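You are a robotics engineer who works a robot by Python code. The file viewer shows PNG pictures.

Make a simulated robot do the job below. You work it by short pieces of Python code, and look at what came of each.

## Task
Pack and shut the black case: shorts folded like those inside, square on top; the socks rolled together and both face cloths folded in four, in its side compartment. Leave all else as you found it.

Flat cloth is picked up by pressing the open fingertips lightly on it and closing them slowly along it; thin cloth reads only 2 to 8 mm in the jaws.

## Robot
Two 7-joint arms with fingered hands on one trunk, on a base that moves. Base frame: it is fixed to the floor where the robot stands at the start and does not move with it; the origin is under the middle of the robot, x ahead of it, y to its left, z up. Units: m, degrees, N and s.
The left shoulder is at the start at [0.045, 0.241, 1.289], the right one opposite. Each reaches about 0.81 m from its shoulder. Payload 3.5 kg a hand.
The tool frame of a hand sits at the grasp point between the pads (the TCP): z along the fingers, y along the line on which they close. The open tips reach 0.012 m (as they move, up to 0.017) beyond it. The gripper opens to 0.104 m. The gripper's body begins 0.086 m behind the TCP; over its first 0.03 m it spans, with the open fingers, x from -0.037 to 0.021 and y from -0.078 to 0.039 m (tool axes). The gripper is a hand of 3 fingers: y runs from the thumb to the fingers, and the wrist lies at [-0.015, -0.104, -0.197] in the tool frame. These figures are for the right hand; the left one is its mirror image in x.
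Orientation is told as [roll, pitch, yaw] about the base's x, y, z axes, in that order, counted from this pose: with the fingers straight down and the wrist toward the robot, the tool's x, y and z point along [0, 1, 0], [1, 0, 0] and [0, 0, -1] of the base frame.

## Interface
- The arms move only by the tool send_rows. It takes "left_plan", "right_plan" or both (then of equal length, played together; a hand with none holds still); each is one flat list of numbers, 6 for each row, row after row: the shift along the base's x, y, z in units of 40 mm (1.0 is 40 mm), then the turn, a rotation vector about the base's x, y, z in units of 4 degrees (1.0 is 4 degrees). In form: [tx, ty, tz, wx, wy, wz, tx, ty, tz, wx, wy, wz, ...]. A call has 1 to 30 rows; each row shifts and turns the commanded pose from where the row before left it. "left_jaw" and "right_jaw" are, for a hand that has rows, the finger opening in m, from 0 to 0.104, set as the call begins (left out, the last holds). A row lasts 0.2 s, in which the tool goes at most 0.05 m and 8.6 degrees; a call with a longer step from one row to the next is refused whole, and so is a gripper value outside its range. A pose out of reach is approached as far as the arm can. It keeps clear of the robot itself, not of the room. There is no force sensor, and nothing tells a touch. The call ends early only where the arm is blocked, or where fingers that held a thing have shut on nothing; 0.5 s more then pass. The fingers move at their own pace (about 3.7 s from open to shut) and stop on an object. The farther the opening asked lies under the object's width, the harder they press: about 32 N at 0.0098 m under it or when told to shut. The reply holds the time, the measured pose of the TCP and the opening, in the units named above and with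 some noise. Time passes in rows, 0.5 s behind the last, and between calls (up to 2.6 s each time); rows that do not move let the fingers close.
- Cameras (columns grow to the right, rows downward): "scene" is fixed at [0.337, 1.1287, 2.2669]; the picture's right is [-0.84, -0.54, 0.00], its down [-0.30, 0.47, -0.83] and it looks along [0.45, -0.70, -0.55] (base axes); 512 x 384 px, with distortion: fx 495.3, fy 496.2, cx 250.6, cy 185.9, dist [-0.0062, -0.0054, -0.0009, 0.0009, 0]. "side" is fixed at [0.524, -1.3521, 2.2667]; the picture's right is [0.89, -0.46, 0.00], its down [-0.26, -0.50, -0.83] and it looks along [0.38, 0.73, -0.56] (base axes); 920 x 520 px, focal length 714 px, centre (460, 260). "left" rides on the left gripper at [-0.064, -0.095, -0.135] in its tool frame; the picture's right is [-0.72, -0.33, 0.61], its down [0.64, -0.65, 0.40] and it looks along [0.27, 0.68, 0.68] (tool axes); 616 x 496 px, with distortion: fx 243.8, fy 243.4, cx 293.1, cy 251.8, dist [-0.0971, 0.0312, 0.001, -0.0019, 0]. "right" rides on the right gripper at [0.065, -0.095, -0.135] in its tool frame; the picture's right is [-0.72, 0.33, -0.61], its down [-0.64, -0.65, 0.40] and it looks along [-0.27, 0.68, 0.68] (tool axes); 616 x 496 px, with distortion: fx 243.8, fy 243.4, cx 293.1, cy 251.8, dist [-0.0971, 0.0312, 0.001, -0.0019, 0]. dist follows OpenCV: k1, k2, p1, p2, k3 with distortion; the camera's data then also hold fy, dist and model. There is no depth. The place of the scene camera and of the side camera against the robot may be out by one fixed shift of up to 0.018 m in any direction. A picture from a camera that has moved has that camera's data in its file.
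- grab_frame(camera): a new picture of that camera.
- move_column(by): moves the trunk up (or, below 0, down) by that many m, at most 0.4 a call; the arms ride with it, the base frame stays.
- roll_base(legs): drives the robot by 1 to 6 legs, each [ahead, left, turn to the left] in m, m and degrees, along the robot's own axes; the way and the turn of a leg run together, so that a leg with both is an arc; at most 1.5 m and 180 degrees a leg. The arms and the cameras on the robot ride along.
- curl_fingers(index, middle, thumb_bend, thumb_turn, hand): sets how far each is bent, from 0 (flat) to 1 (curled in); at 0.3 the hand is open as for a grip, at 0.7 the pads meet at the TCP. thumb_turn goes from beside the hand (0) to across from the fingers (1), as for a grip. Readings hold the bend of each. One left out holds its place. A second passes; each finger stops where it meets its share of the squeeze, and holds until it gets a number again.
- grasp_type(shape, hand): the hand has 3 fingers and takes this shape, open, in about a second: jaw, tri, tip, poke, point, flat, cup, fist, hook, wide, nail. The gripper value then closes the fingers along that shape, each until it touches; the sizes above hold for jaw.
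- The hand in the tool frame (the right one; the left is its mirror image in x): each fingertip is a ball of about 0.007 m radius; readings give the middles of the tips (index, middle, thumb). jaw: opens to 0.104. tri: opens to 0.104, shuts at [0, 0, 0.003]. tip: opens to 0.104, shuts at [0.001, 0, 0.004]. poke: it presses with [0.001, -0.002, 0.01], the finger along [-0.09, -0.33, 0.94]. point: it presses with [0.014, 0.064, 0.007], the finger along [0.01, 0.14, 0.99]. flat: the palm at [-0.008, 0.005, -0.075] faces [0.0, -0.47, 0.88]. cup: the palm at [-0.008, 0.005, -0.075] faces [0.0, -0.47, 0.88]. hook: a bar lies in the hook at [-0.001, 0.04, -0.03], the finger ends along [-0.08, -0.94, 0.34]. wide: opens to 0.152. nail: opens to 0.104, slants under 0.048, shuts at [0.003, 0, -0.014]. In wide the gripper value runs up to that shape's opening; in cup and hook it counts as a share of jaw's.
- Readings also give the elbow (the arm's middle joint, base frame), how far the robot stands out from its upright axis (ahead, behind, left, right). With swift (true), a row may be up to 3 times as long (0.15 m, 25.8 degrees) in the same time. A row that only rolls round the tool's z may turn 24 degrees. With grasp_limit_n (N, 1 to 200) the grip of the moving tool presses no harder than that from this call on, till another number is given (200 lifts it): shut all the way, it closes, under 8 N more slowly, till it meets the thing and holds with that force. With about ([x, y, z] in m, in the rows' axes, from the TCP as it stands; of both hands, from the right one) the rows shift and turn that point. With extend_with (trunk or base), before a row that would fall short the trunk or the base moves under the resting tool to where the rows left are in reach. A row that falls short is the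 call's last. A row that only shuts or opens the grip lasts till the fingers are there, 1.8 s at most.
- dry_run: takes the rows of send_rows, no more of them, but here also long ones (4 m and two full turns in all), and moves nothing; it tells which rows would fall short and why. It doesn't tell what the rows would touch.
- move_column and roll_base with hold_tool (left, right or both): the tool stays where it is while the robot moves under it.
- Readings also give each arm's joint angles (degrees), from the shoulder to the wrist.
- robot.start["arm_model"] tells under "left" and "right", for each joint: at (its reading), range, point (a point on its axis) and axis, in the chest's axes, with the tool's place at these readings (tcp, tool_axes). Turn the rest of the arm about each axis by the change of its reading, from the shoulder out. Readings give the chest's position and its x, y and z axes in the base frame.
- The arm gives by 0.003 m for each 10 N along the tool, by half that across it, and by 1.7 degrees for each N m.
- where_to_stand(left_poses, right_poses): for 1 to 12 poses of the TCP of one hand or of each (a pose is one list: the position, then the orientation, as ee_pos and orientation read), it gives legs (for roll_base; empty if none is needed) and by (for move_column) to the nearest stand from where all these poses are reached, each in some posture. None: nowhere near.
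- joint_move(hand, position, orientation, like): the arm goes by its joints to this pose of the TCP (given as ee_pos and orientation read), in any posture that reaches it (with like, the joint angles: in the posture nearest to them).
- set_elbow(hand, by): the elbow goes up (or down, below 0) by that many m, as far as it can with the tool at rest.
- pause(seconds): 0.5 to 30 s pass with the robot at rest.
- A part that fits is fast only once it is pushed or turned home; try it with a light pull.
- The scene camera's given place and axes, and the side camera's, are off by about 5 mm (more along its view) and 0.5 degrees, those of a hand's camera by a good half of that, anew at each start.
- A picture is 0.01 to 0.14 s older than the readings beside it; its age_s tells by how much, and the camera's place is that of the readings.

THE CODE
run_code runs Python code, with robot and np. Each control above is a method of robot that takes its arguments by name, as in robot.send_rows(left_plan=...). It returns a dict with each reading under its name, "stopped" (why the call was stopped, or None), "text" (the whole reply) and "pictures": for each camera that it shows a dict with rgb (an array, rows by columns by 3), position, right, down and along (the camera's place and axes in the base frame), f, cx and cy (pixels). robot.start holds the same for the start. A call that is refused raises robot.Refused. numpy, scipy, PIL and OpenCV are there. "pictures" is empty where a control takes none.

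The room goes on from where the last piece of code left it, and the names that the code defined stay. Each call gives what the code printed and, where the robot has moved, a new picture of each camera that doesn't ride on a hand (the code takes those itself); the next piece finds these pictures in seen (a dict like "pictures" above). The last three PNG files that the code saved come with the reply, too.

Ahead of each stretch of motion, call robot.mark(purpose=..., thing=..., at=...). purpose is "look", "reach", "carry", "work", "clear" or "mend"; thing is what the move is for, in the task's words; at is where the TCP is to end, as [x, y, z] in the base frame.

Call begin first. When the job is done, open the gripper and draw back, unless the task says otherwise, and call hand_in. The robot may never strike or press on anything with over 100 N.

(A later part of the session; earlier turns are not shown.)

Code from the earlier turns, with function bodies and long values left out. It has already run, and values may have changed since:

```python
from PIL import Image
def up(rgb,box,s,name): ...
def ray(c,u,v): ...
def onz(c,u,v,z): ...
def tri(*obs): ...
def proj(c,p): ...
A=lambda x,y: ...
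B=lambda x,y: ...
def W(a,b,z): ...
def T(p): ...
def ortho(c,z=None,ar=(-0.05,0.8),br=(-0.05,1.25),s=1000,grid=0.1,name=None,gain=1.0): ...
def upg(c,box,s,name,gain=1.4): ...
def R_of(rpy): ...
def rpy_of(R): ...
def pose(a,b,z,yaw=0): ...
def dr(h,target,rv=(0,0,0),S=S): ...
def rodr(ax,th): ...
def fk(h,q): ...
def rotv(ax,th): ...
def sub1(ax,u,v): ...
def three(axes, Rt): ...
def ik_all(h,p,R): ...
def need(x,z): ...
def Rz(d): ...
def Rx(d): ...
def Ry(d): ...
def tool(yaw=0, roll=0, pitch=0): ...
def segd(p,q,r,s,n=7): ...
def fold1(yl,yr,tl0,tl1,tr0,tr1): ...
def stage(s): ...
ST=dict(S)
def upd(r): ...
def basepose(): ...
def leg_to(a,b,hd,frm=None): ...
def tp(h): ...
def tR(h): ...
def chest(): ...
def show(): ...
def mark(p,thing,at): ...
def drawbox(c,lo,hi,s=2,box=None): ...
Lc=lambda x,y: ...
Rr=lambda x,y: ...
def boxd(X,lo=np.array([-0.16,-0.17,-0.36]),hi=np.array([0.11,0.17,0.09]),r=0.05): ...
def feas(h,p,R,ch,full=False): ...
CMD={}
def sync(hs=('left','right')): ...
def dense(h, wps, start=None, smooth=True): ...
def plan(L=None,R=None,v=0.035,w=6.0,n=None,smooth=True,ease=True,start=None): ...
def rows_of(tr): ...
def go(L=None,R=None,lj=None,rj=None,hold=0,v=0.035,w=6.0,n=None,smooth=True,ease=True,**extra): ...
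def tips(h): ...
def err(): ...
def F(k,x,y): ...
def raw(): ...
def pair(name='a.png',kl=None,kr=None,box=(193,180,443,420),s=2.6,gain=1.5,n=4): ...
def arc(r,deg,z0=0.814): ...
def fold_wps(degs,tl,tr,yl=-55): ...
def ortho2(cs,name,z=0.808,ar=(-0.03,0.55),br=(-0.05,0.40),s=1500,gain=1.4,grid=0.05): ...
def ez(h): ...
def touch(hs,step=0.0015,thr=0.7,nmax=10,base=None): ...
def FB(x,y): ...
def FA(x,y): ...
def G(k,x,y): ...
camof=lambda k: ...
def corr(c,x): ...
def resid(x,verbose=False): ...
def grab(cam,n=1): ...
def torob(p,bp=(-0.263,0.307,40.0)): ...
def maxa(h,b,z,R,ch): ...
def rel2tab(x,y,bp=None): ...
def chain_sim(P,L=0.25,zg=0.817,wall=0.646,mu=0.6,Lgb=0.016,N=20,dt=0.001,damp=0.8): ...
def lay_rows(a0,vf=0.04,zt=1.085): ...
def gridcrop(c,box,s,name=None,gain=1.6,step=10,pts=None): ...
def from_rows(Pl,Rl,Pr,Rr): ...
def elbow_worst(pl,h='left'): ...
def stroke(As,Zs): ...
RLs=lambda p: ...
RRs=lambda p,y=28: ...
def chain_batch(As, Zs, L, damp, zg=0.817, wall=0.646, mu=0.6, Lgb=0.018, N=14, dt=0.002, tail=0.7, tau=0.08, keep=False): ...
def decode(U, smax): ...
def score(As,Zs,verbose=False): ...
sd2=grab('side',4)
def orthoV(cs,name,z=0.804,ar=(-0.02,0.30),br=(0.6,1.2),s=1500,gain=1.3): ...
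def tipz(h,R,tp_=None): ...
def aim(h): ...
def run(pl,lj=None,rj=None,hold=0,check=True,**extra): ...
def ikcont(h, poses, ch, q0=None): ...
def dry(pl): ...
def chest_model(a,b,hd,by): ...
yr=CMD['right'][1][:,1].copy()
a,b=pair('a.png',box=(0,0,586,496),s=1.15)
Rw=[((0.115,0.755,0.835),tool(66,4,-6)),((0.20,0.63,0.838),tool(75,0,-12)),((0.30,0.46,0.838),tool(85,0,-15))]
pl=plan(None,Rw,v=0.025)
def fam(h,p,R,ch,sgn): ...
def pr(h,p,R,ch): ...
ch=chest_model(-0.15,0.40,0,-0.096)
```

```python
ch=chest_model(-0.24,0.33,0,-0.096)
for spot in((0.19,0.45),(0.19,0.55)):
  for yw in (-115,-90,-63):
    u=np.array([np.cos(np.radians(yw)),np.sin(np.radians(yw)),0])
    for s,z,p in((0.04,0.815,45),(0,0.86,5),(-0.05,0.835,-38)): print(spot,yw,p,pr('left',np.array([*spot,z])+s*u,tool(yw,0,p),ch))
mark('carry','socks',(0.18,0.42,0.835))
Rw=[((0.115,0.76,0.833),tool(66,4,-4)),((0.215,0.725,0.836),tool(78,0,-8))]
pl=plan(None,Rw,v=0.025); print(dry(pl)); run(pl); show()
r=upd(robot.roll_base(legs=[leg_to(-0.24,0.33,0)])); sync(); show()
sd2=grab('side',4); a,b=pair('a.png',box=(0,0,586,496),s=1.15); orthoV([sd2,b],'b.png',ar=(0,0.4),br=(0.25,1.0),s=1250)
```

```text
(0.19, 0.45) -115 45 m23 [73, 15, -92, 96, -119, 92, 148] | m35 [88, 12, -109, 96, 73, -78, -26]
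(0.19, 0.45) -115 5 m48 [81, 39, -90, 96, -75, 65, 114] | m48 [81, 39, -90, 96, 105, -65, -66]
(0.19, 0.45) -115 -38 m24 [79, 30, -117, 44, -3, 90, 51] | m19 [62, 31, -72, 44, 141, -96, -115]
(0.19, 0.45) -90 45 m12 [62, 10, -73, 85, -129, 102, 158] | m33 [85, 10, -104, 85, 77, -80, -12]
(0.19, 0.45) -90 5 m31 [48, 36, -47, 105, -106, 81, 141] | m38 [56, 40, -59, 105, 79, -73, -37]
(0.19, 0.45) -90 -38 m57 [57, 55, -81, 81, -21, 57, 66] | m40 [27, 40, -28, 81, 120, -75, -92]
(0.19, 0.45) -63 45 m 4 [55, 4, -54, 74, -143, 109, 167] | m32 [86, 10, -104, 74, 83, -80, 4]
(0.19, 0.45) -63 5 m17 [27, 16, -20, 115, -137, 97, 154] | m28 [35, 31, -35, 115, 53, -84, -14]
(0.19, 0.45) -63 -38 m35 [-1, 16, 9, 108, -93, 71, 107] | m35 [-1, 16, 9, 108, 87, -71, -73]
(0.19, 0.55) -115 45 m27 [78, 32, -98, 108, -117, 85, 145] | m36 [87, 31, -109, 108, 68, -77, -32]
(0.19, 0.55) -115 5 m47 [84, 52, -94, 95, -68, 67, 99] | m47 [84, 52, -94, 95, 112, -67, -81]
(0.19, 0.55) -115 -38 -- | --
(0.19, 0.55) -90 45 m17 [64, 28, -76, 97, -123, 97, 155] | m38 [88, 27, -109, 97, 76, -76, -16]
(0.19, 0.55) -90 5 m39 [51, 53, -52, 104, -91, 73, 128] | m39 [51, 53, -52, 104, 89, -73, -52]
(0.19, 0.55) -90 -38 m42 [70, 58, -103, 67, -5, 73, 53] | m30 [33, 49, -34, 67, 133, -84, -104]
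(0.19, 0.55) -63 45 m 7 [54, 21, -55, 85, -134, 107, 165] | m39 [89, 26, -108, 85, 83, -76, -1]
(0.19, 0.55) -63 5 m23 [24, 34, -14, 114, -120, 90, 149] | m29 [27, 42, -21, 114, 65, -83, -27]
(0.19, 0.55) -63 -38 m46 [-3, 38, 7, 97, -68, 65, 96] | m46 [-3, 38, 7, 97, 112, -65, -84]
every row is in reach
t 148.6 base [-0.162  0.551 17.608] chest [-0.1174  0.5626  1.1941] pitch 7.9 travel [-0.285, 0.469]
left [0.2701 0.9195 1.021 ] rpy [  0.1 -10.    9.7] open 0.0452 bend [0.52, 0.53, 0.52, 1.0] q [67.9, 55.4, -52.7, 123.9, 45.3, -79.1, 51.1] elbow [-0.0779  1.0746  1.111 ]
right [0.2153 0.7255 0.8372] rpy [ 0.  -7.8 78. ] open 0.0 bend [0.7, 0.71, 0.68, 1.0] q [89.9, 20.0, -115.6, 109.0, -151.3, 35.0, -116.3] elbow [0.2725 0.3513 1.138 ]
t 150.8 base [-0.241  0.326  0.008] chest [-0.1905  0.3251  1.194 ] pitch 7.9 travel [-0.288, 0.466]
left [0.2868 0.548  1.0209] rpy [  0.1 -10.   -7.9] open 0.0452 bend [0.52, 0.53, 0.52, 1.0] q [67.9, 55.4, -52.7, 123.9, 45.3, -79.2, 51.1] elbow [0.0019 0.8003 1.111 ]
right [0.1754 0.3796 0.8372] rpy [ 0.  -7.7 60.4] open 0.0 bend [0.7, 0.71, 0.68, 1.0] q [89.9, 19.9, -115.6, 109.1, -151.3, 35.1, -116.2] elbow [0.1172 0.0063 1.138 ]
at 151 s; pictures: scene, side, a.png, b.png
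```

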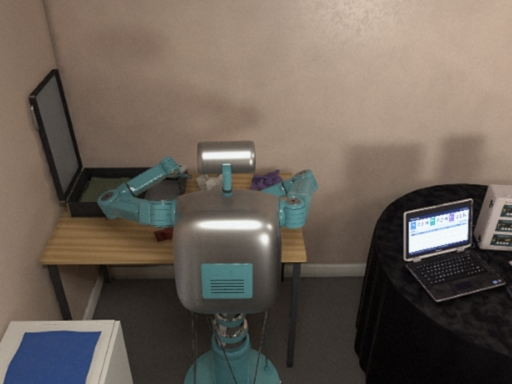

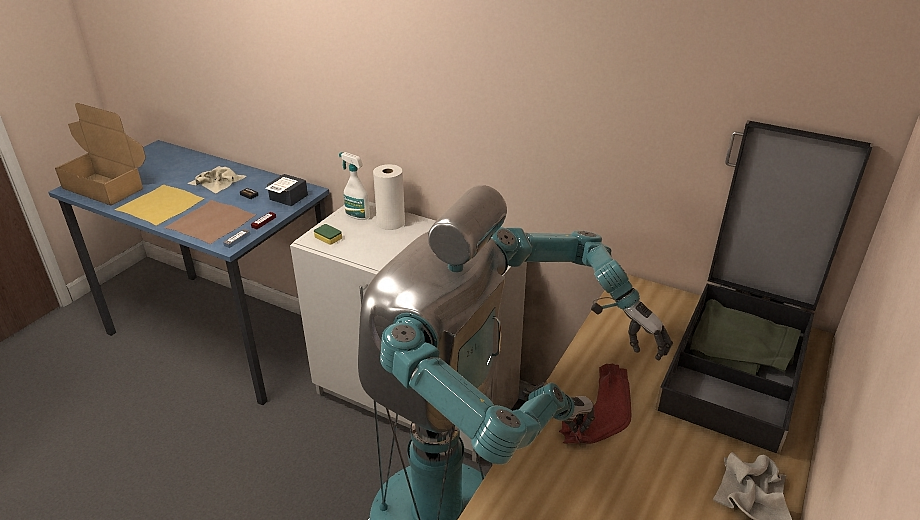

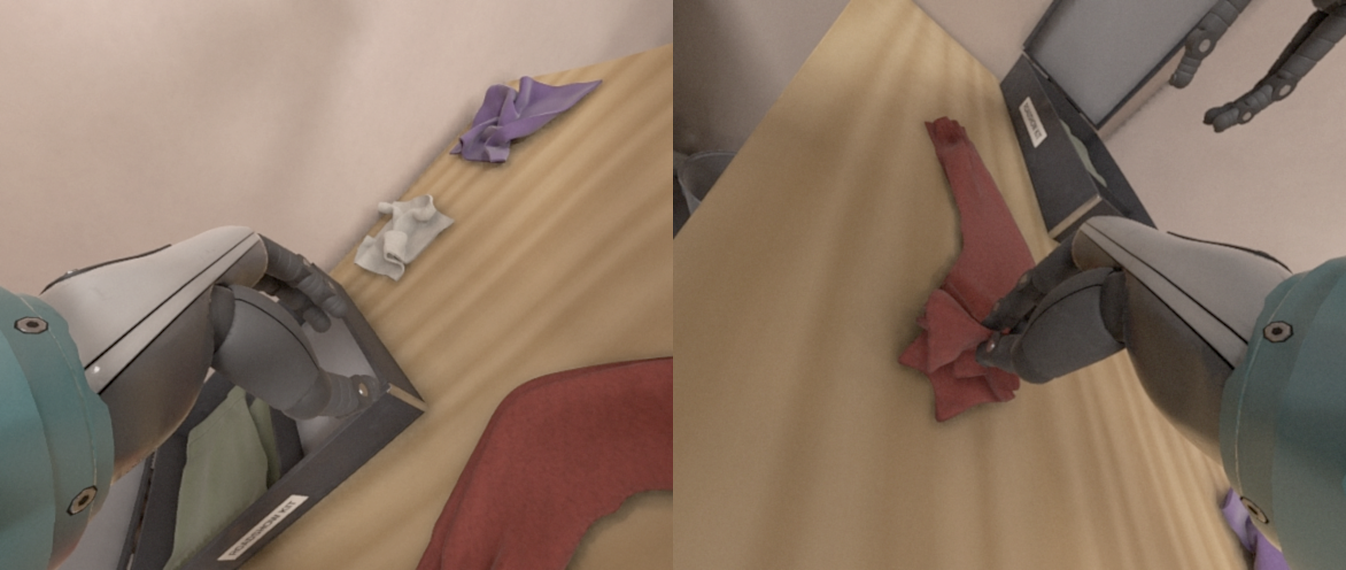

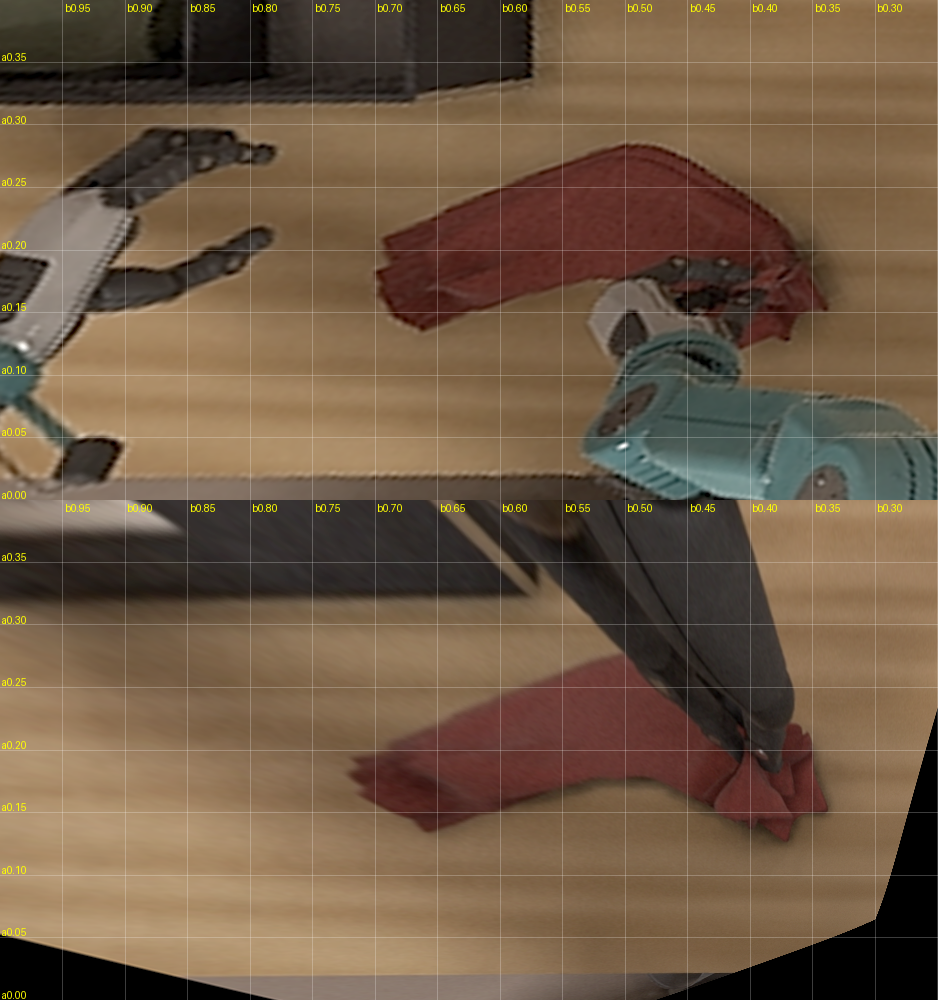

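```python
mark('work','socks',(0.217,0.440,0.83))
for pt in (40,30,20):
    pl=plan(None,[((0.188,0.398,0.848),tool(60,0,pt*0.3)),((0.207,0.425,0.845),tool(60,0,pt*0.7)),((0.217,0.440,0.829),tool(60,0,pt))],v=0.015); t=dry(pl); print(pt,t)
    if 'short' not in t: break
```

```text
40 right hand would fall short: row 9, 10 (row 9: joint 7 at its end (1 is at the shoulder); short by 0.01 m and 4.0 degrees; the last pose is in reach with the trunk moved by -0.15 m)
30 every row is in reach
at 151 s; pictures: scene, side
```

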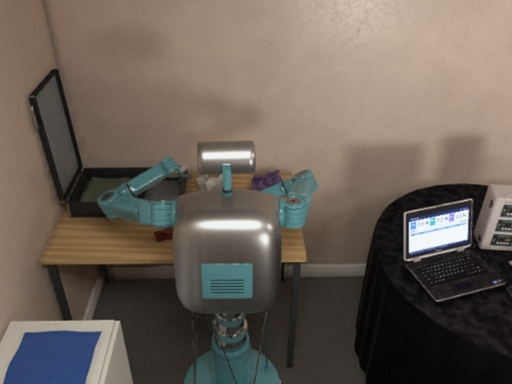

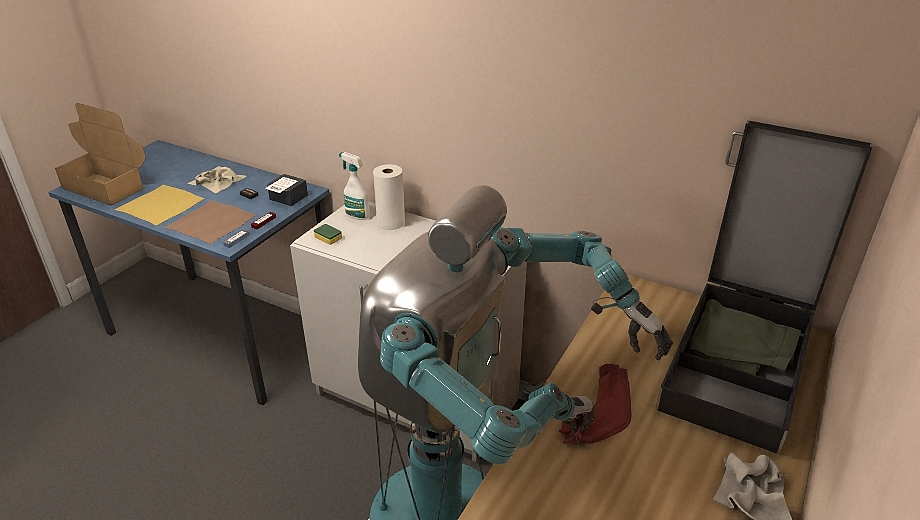

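```python
Rw=[((0.188,0.398,0.848),tool(60,0,8)),((0.207,0.425,0.845),tool(60,0,21)),((0.218,0.442,0.828),tool(60,0,30))]
Lw=[((0.27,0.61,1.02),tool(-20,0,-5)),((0.24,0.68,1.0),tool(-40,0,0)),((0.22,0.70,0.98),tool(-55,0,0))]
pl=plan(Lw,Rw,v=0.028); print(len(pl['left'][0]),dry(pl)); run(pl); err()
a,b=pair('c.png',box=(0,0,586,496),s=1.15)
mark('clear','socks',(0.2,0.22,0.93))
Rw=[((0.221,0.446,0.836),None),((0.222,0.446,0.885),tool(58,0,20)),((0.2,0.22,0.95),tool(50,0,0))]
pl=plan(None,Rw,v=[0.003,0.025,0.035]); print(len(pl['right'][0]),dry(pl)); run(pl,rj=0.03)
sd2=grab('side',4); a,b=pair('a.png',box=(0,0,586,496),s=1.15); orthoV([sd2,b],'b.png',z=0.808,ar=(0.08,0.36),br=(0.3,0.8),s=1800)
```

```text
12 every row is in reach
left meas-cmd mm [-0.1 -0.9 -0.3] rot [-0.2 -0.2  0. ] open 0.0452 bend [0.52, 0.53, 0.52, 1.0] tips [[0.2323, 0.671, 0.9761], [0.246, 0.6811, 0.9756], [0.203, 0.7243, 0.9762]]
right meas-cmd mm [ 0.1 -2.2  1.8] rot [ 0.4 -0.5 -0.5] open 0.0 bend [0.7, 0.71, 0.69, 1.0] tips [[0.2143, 0.4446, 0.8236], [0.2269, 0.4347, 0.8263], [0.2131, 0.4319, 0.8332]]
16 (coarse) right hand would fall short: row 1 (row 1: joint 7 at its end (1 is at the shoulder); short by 0.005 m and 1.0 degrees; another posture of the arm reaches the last pose)
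NOT RUN: (coarse) right hand would fall short: row 1 (row 1: joint 7 at its end (1 is at the shoulder); short by 0.005 m and 1.0 degrees; another posture of the arm reaches the last pose)
Traceback (most recent call last):
  File "code80", line 8, in <module>
    pl=plan(None,Rw,v=[0.003,0.025,0.035]); print(len(pl['right'][0]),dry(pl)); run(pl,rj=0.03)
                                                                                ~~~^^^^^^^^^^^^
  File "code71", line 4, in run
    r=_run(pl,lj,rj,hold,check,**extra)
  File "code19", line 40, in run
    if 'short' in t: print('NOT RUN:',t); raise RuntimeError('reach')
                                          ^^^^^^^^^^^^^^^^^^^^^^^^^^^
RuntimeError: reach
at 155 s; pictures: scene, side, c.png
```

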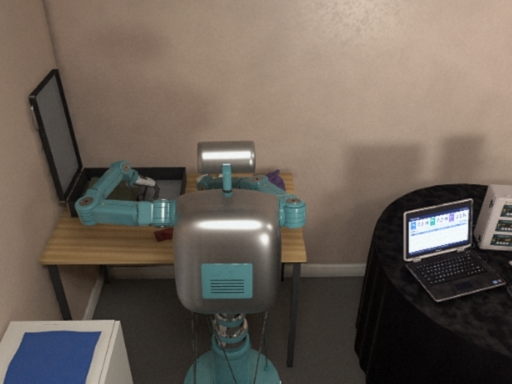

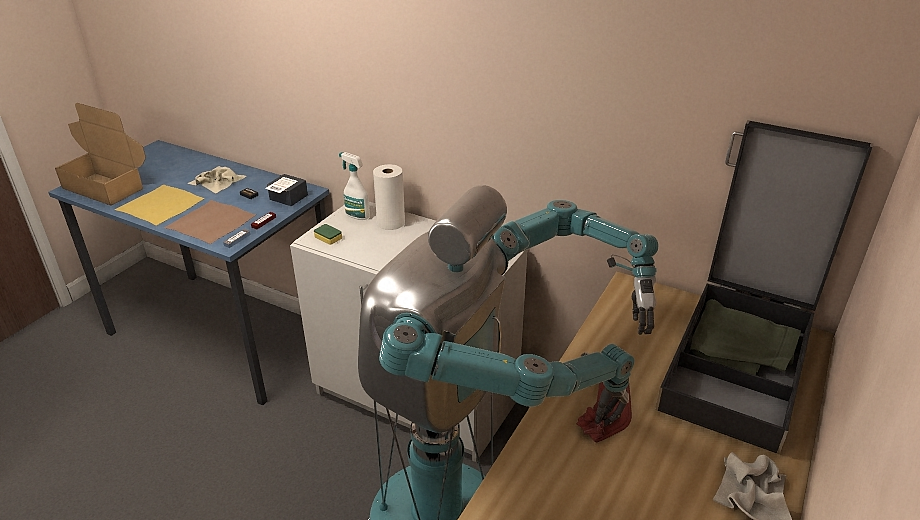

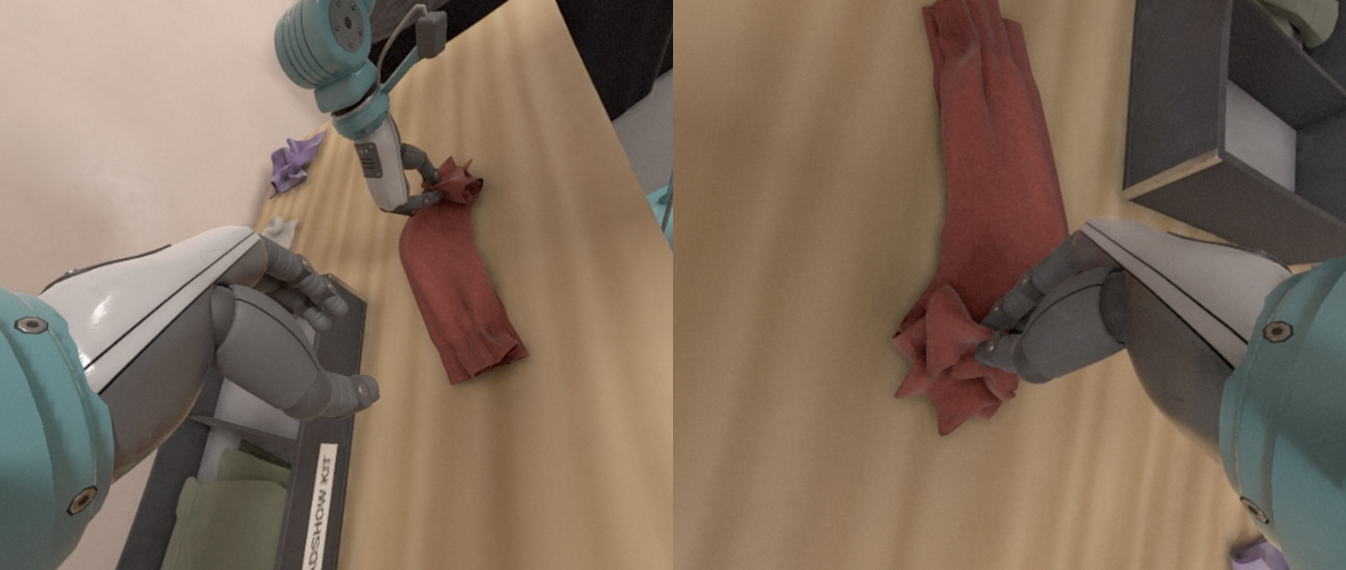

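```python
mark('mend','socks',(0.165,0.365,0.816))
Rw=[((0.203,0.42,0.845),tool(60,0,18)),((0.180,0.388,0.838),tool(58,0,6)),((0.168,0.372,0.8145),tool(57,0,-1.5))]
pl=plan(None,Rw,v=0.018); print(len(pl['right'][0]),dry(pl)); run(pl); err()
yr=CMD['right'][1][:,1].copy(); yr[2]=0; p=CMD['right'][0].copy(); p[2]=0.8132
go(None,[(p-0.027*yr,None)],n=9,ease=False,rj=0.052,hold=1); err()
a,b=pair('a.png',box=(0,0,586,496),s=1.15); sd2=grab('side',4); orthoV([sd2,b],'b.png',z=0.806,ar=(0.08,0.36),br=(0.26,0.76),s=1800)
```

```text
9 every row is in reach
left meas-cmd mm [-0.3 -0.8  0. ] rot [-0.2 -0.3  0. ] open 0.0452 bend [0.52, 0.53, 0.52, 1.0] tips [[0.2322, 0.6711, 0.9763], [0.2459, 0.6812, 0.9759], [0.2029, 0.7245, 0.9765]]
right meas-cmd mm [-0.2 -0.4  2.3] rot [ 0.4 -0.1  0.1] open 0.0 bend [0.7, 0.71, 0.69, 1.0] tips [[0.1658, 0.3791, 0.8127], [0.1774, 0.3677, 0.8138], [0.1621, 0.3638, 0.8131]]
left meas-cmd mm [-0.1 -0.9 -0.1] rot [-0.2 -0.3  0. ] open 0.0452 bend [0.52, 0.53, 0.52, 1.0] tips [[0.2323, 0.671, 0.9762], [0.246, 0.6811, 0.9758], [0.203, 0.7243, 0.9764]]
right meas-cmd mm [-0.3 -0.4  1. ] rot [ 0.2 -0.   0.1] open 0.0198 bend [0.65, 0.64, 0.62, 1.0] tips [[0.1556, 0.3654, 0.8115], [0.1711, 0.356, 0.8124], [0.1456, 0.3375, 0.8111]]
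at 160 s; pictures: scene, side, a.png, b.png
```

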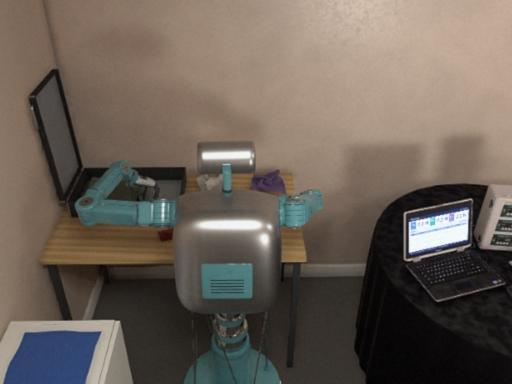

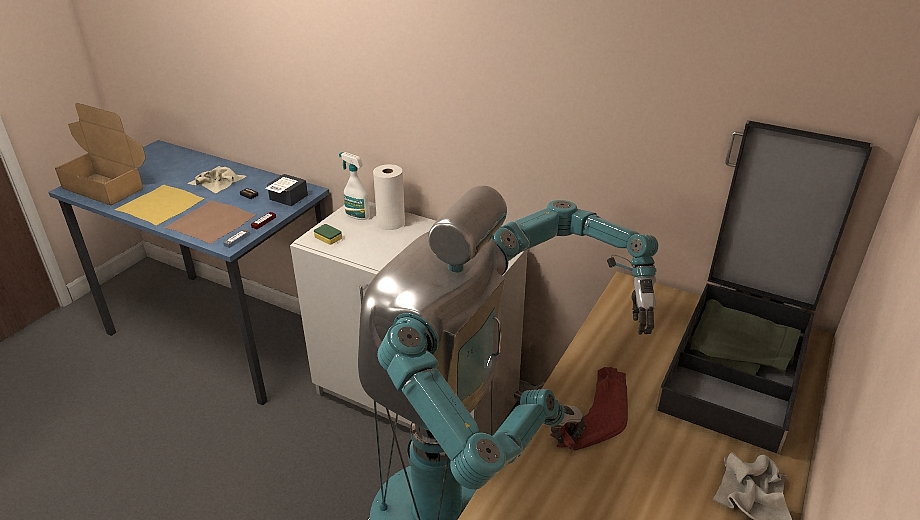

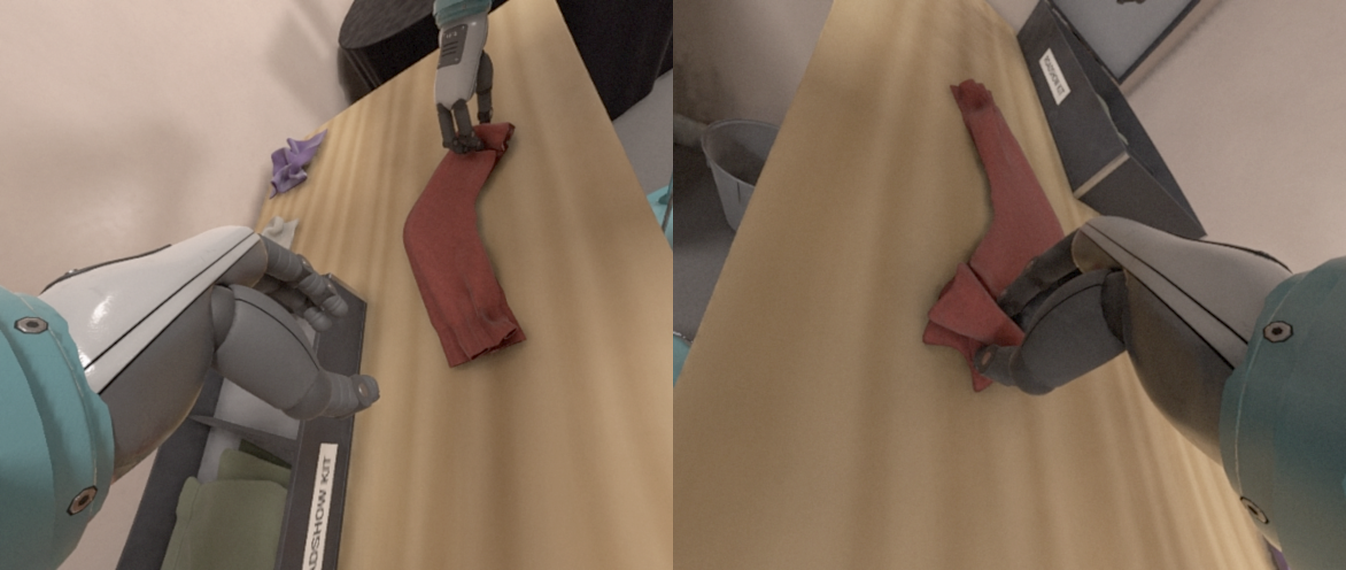

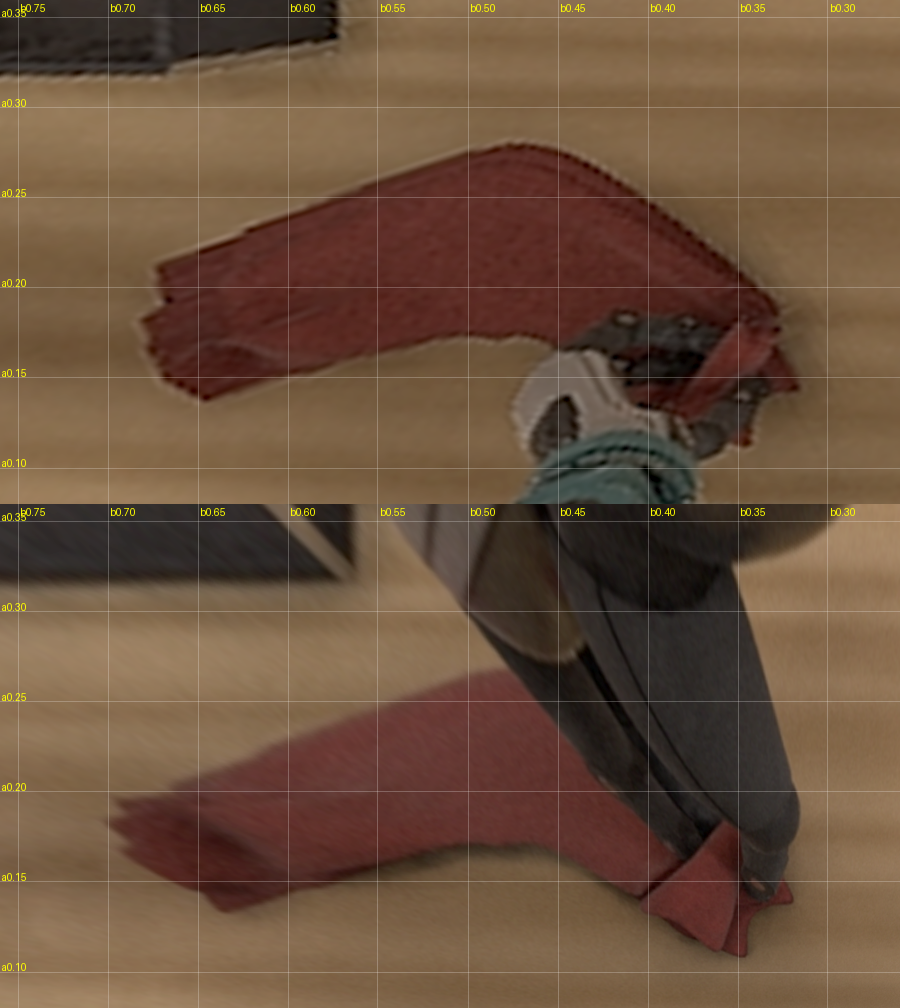

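```python
show()
import inspect
```

```text
t 159.9 base [-0.241  0.326  0.008] chest [-0.1908  0.3244  1.1936] pitch 7.9 travel [-0.288, 0.466]
left [0.2199 0.6991 0.9799] rpy [  0.1  -0.3 -55. ] open 0.0452 bend [0.52, 0.53, 0.52, 1.0] q [57.2, 79.2, -46.1, 101.3, 106.9, -65.1, -40.2] elbow [-0.1002  0.8579  1.156 ]
right [0.153  0.3489 0.8142] rpy [ 0.1 -1.7 57.1] open 0.0198 bend [0.65, 0.64, 0.62, 1.0] q [73.2, 26.3, -99.8, 112.6, -145.6, 49.8, -134.5] elbow [ 0.0841 -0.0246  1.068 ]
at 160 s; pictures: none, as the robot has not moved
```

```python
l=grab('left',4); r=grab('right',4); s=grab('side',4)
Image.fromarray(s['rgb'].astype(np.uint8)).save('s.png')
im=Image.new('RGB',(1232,496)); im.paste(Image.fromarray(l['rgb'].astype(np.uint8)),(0,0)); im.paste(Image.fromarray(r['rgb'].astype(np.uint8)),(616,0)); im.save('a.png')
ortho2([l,s],'o.png',z=0.804,ar=(0.0,0.4),br=(0.25,0.75),s=1400)
```

```text
at 160 s; pictures: s.png, a.png, o.png
```

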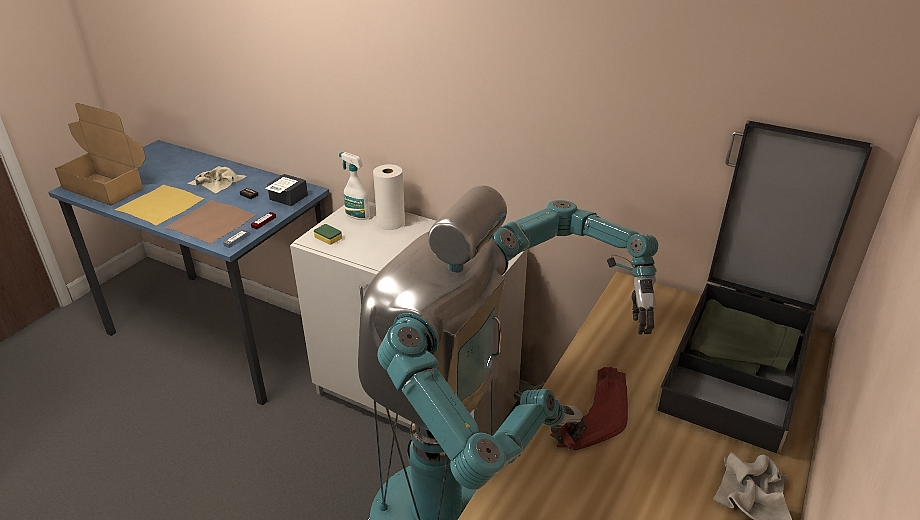

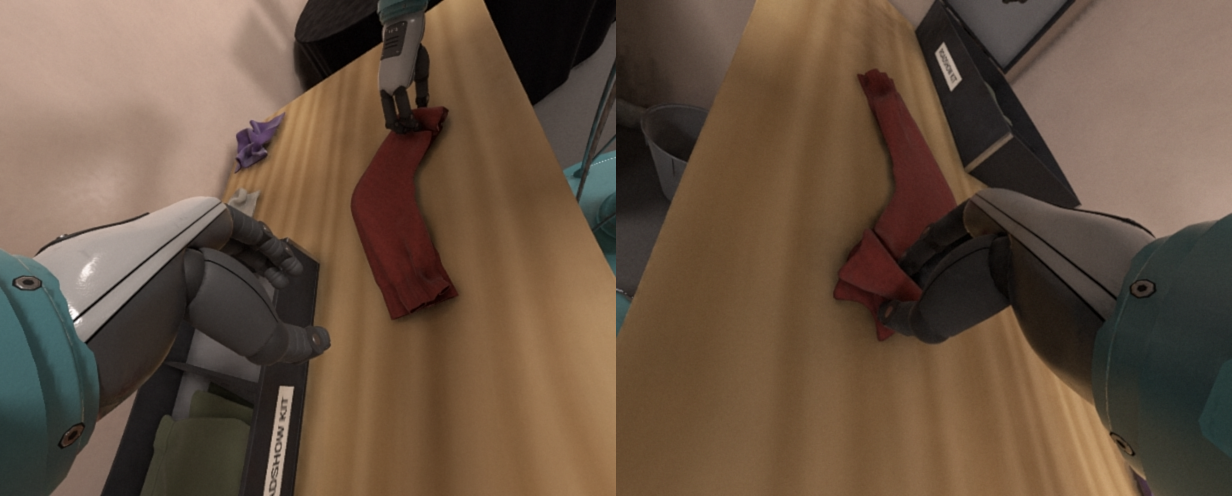

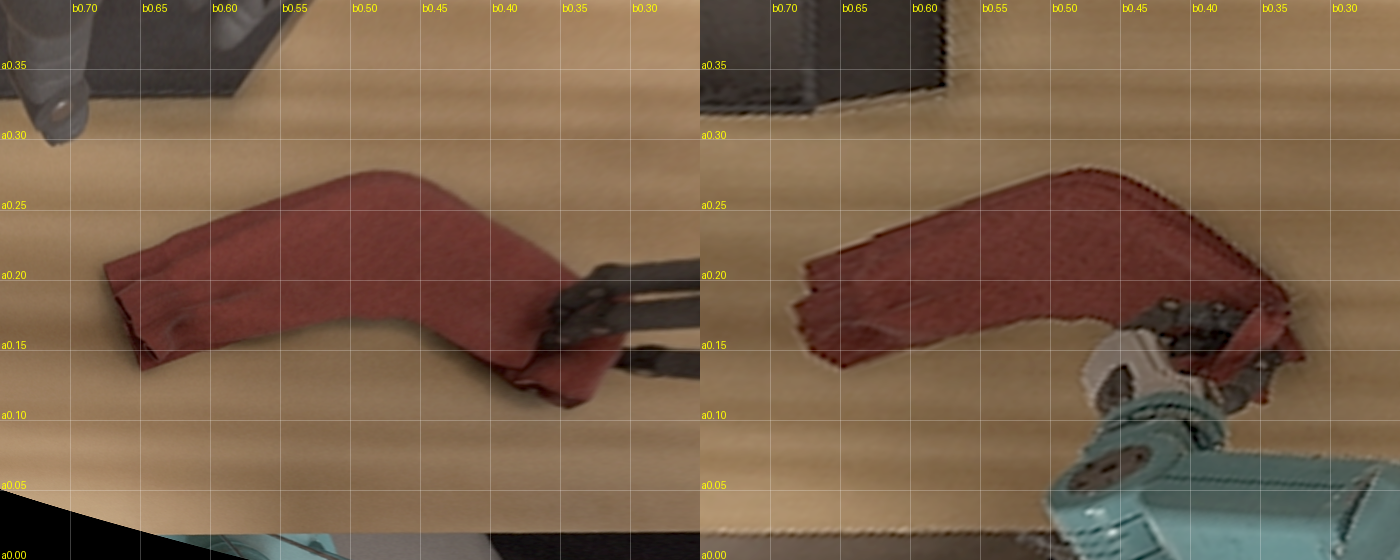

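```python
print(tips('right').round(4), CMD['right'][0], ez('right'))
a=gridcrop(r,(200,190,360,360),5,gain=1.8,step=0); b=gridcrop(l,(360,80,470,170),8,gain=1.8,step=0)
im=Image.new('RGB',(a.width+b.width,max(a.height,b.height))); im.paste(a,(0,0)); im.paste(b,(a.width,0)); im.save('a.png')
gridcrop(s,(530,380,630,470),9,'b.png',gain=1.8,step=0)
```

```text
[[0.1556 0.3654 0.8115]
 [0.1711 0.356  0.8124]
 [0.1456 0.3375 0.8111]] [0.1533 0.3494 0.8132] 1.0000000000000009
at 160 s; pictures: a.png, b.png
```

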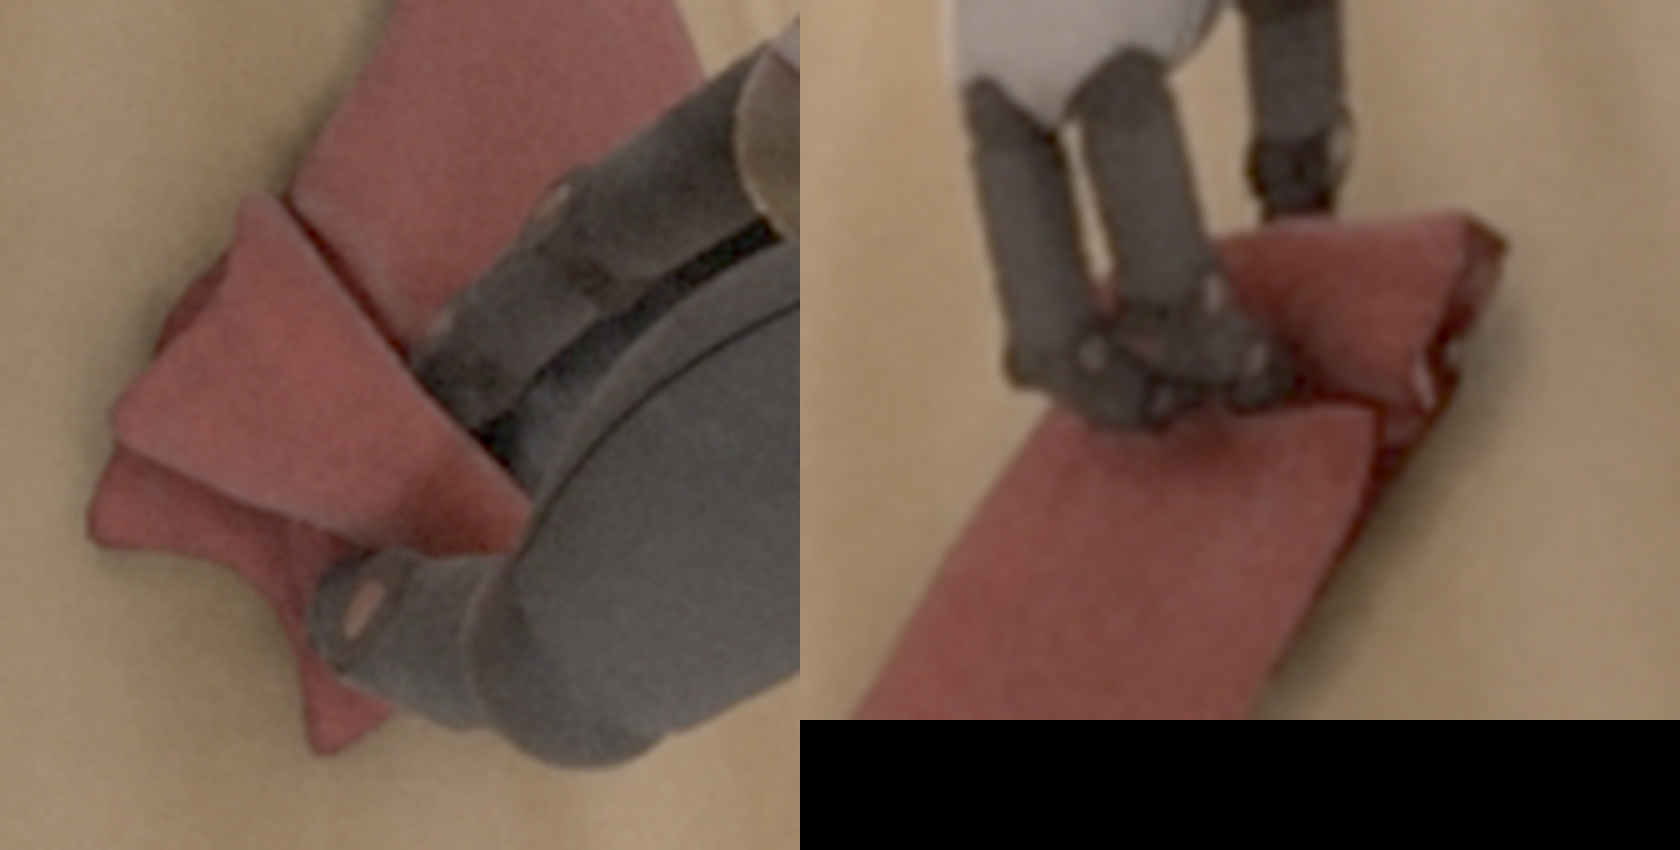

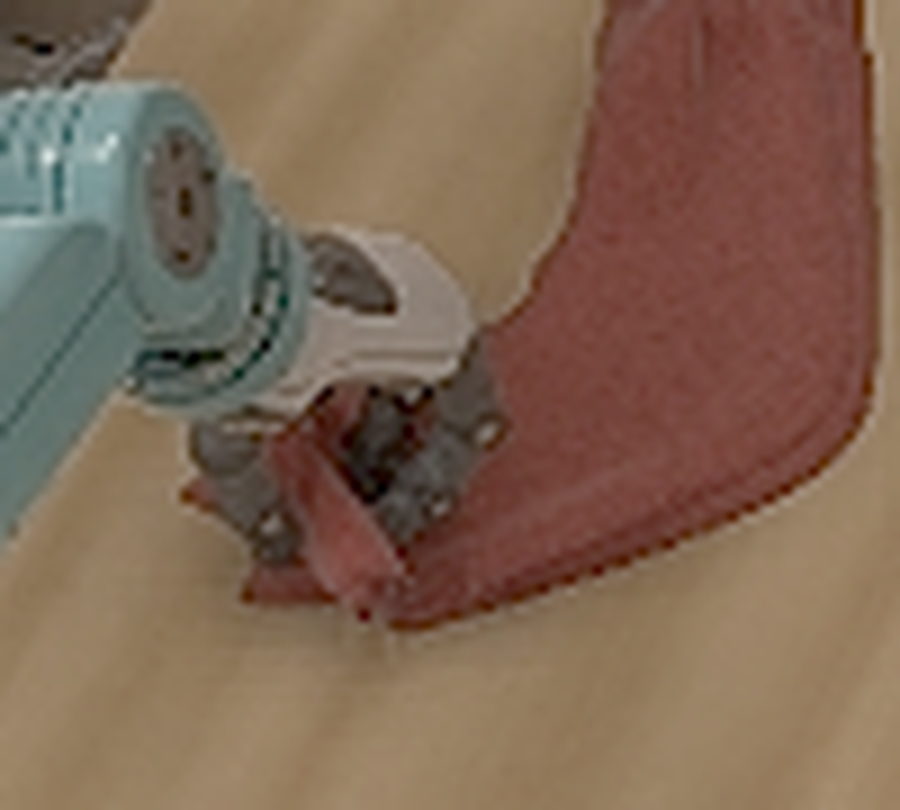

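```python
u57=Rz(57)@np.array([1,0,0]); 
def U(y): return Rz(y)@np.array([1.,0,0])
pR=CMD['right'][0].copy()
cuff=np.array([0.178,0.664,0]); y1=-73
pL=cuff+U(y1)*0.012
mark('clear','socks',tuple(pR-u57*0.03))
n=11
PR=[pR+[0,0,0.0008]-u57*0.029*min(1,max(0,(i-0.3)/9.7)) for i in range(n)]
pl0=plan(L=[(pL+[0.005,0.008,0.875],tool(y1,0,-3))],n=n)
pl=from_rows(None,None,PR,[CMD['right'][1]]*n); pl['left']=pl0['left']
run(pl,lj=0.036,rj=0.078); show()
print(tips('right').round(4))
l,r=pair('a.png',box=(150,120,443,420),s=2.2)
```

```text
right max step 0.003 0.0
t 162.5 base [-0.241  0.326  0.008] chest [-0.1908  0.3244  1.1935] pitch 7.9 travel [-0.288, 0.466]
left [0.1859 0.6591 0.8744] rpy [ -0.1  -2.8 -72.9] open 0.0356 bend [0.56, 0.56, 0.57, 1.0] q [44.4, 74.7, -50.0, 100.3, 111.3, -58.1, -64.1] elbow [-0.0962  0.8494  1.1209]
right [0.1377 0.3245 0.8149] rpy [ 0.1 -1.7 57.1] open 0.0799 bend [0.4, 0.4, 0.39, 0.99] q [72.5, 31.4, -100.4, 118.2, -147.8, 50.3, -133.8] elbow [ 0.0728 -0.0495  1.069 ]
[[0.1572 0.3663 0.811 ]
 [0.1719 0.3573 0.8121]
 [0.1124 0.2845 0.8108]]
at 163 s; pictures: scene, side, a.png
```

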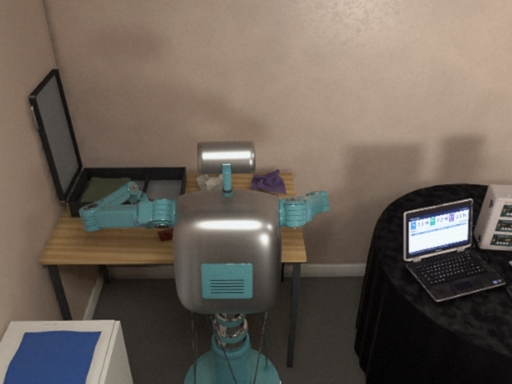

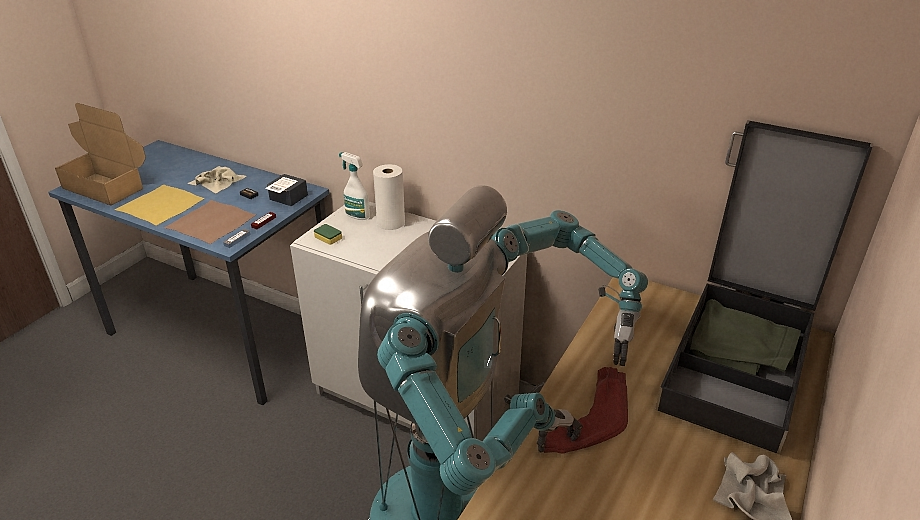

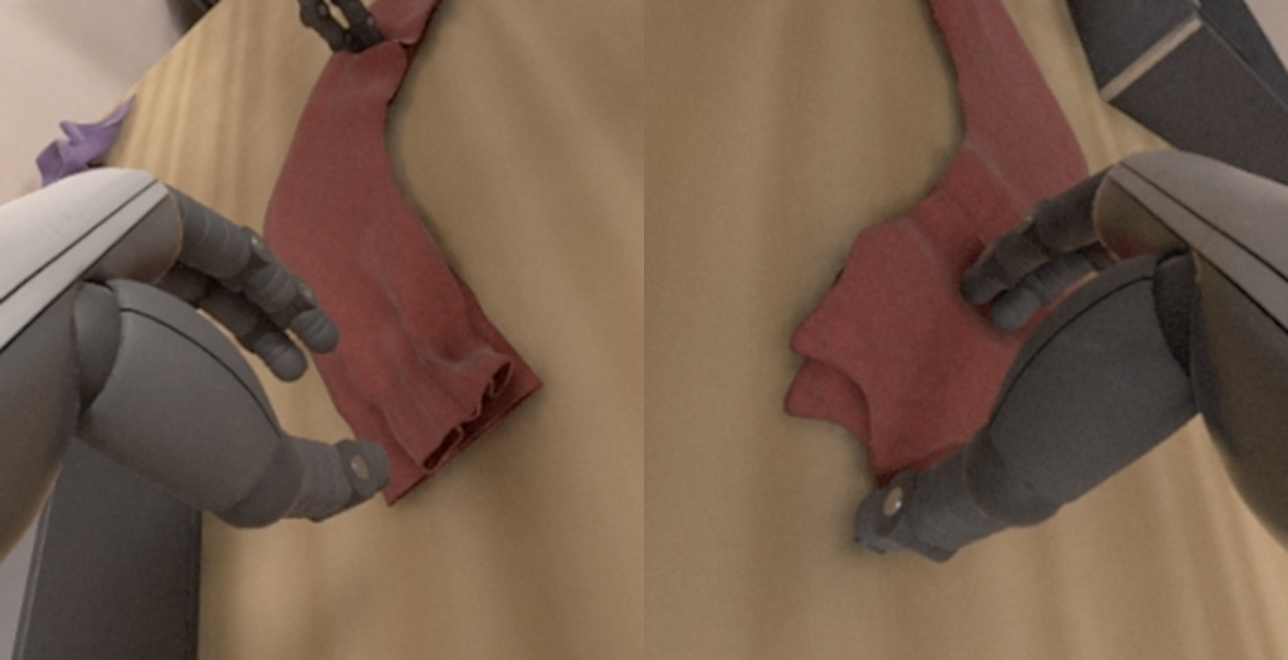

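```python
ortho2([l,l],'o.png',z=[0.802,0.812],ar=(0.10,0.28),br=(0.55,0.72),s=4000,grid=0.02,gain=1.7)
gridcrop(l,(300,250,410,360),8,'b.png',gain=1.8,step=10)
```

```text
at 163 s; pictures: o.png, b.png
```

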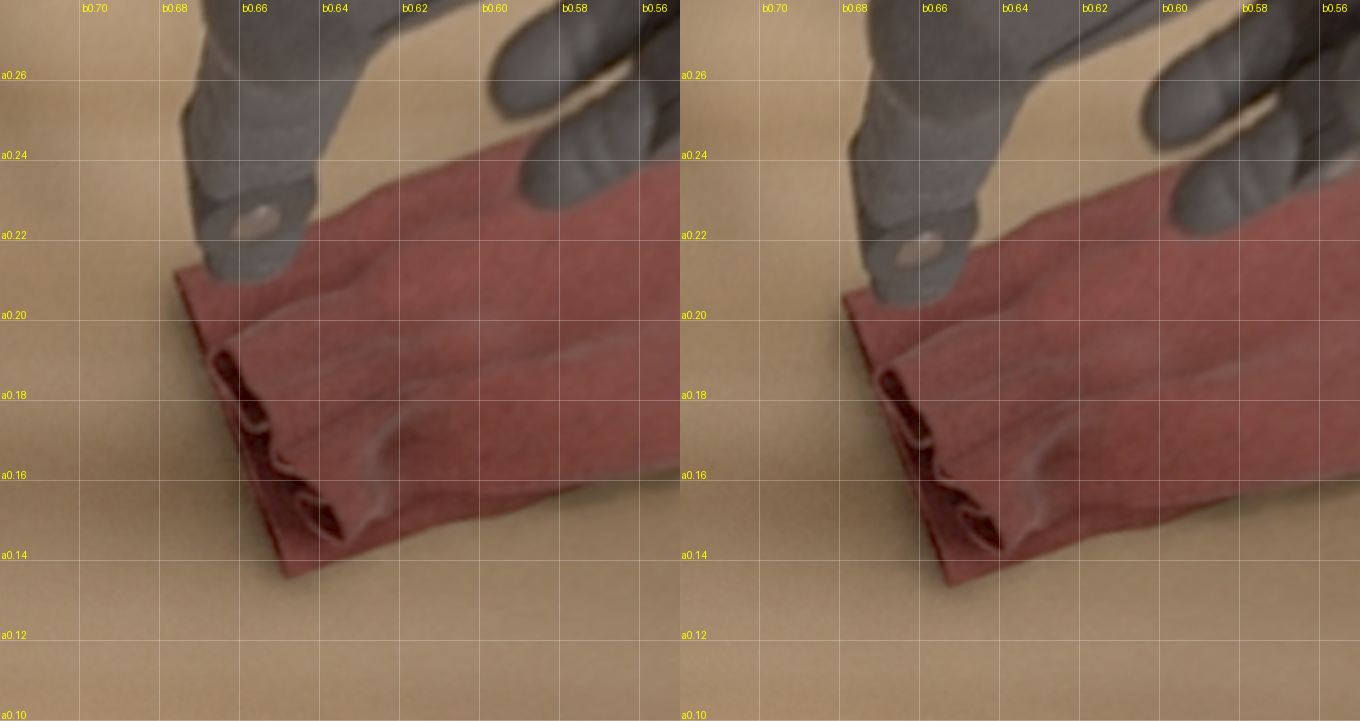

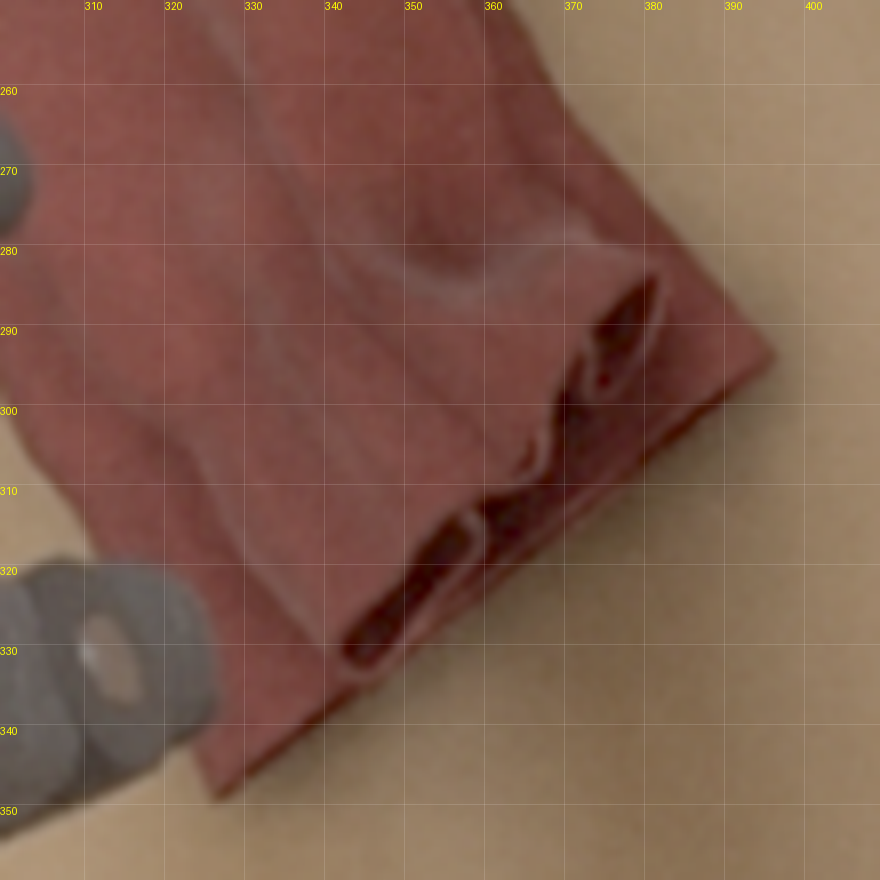

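```python
def tcp_from_f(Pf,R,o,h='left'):
    # TCP that puts the middle of the two fingertips' centres at Pf
    return np.asarray(Pf)-R@np.array([0.0025 if h=='left' else -0.0025,o/2+0.007,0.0035])
y1=-72; cuff=np.array([0.173,0.6617,0])
Pf=cuff+U(y1)*0.038+[0,0,0.8150]
R1=tool(y1,0,-6.5); p1=tcp_from_f(Pf,R1,0.0356); print(p1)
mark('reach','socks',tuple(p1))
pR=CMD['right'][0].copy()
go(L=[(p1+[0,0,0.025],R1),(p1,R1)],R=[(pR+[0,-0.002,0.04],None),(np.array([0.16,0.29,0.90]),tool(57,0,0))],v=0.02)
show(); print(tips('left').round(4))
touch(['left'])
l,r=pair('a.png',box=(193,180,443,420))
```

```text
[0.1746 0.6486 0.8157]
t 164.5 base [-0.241  0.326  0.008] chest [-0.1912  0.3244  1.195 ] pitch 7.8 travel [-0.288, 0.466]
left [0.1743 0.6478 0.8154] rpy [  0.   -6.2 -72. ] open 0.0356 bend [0.56, 0.56, 0.57, 1.0] q [38.0, 72.3, -54.0, 97.0, 115.3, -48.5, -73.3] elbow [-0.0997  0.8457  1.102 ]
right [0.1601 0.2897 0.9006] rpy [ 0.1 -0.3 57. ] open 0.0799 bend [0.4, 0.4, 0.39, 0.99] q [85.3, 38.6, -96.3, 124.6, -128.8, 53.0, -140.9] elbow [ 0.0755 -0.0822  1.134 ]
[[0.1765 0.623  0.814 ]
 [0.1928 0.628  0.8144]
 [0.1673 0.6716 0.8092]]
  left cmd 0.8142 give 1.3 lowtip [0.8138 0.8142 0.809 ]
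at 165 s; pictures: scene, side, a.png
```

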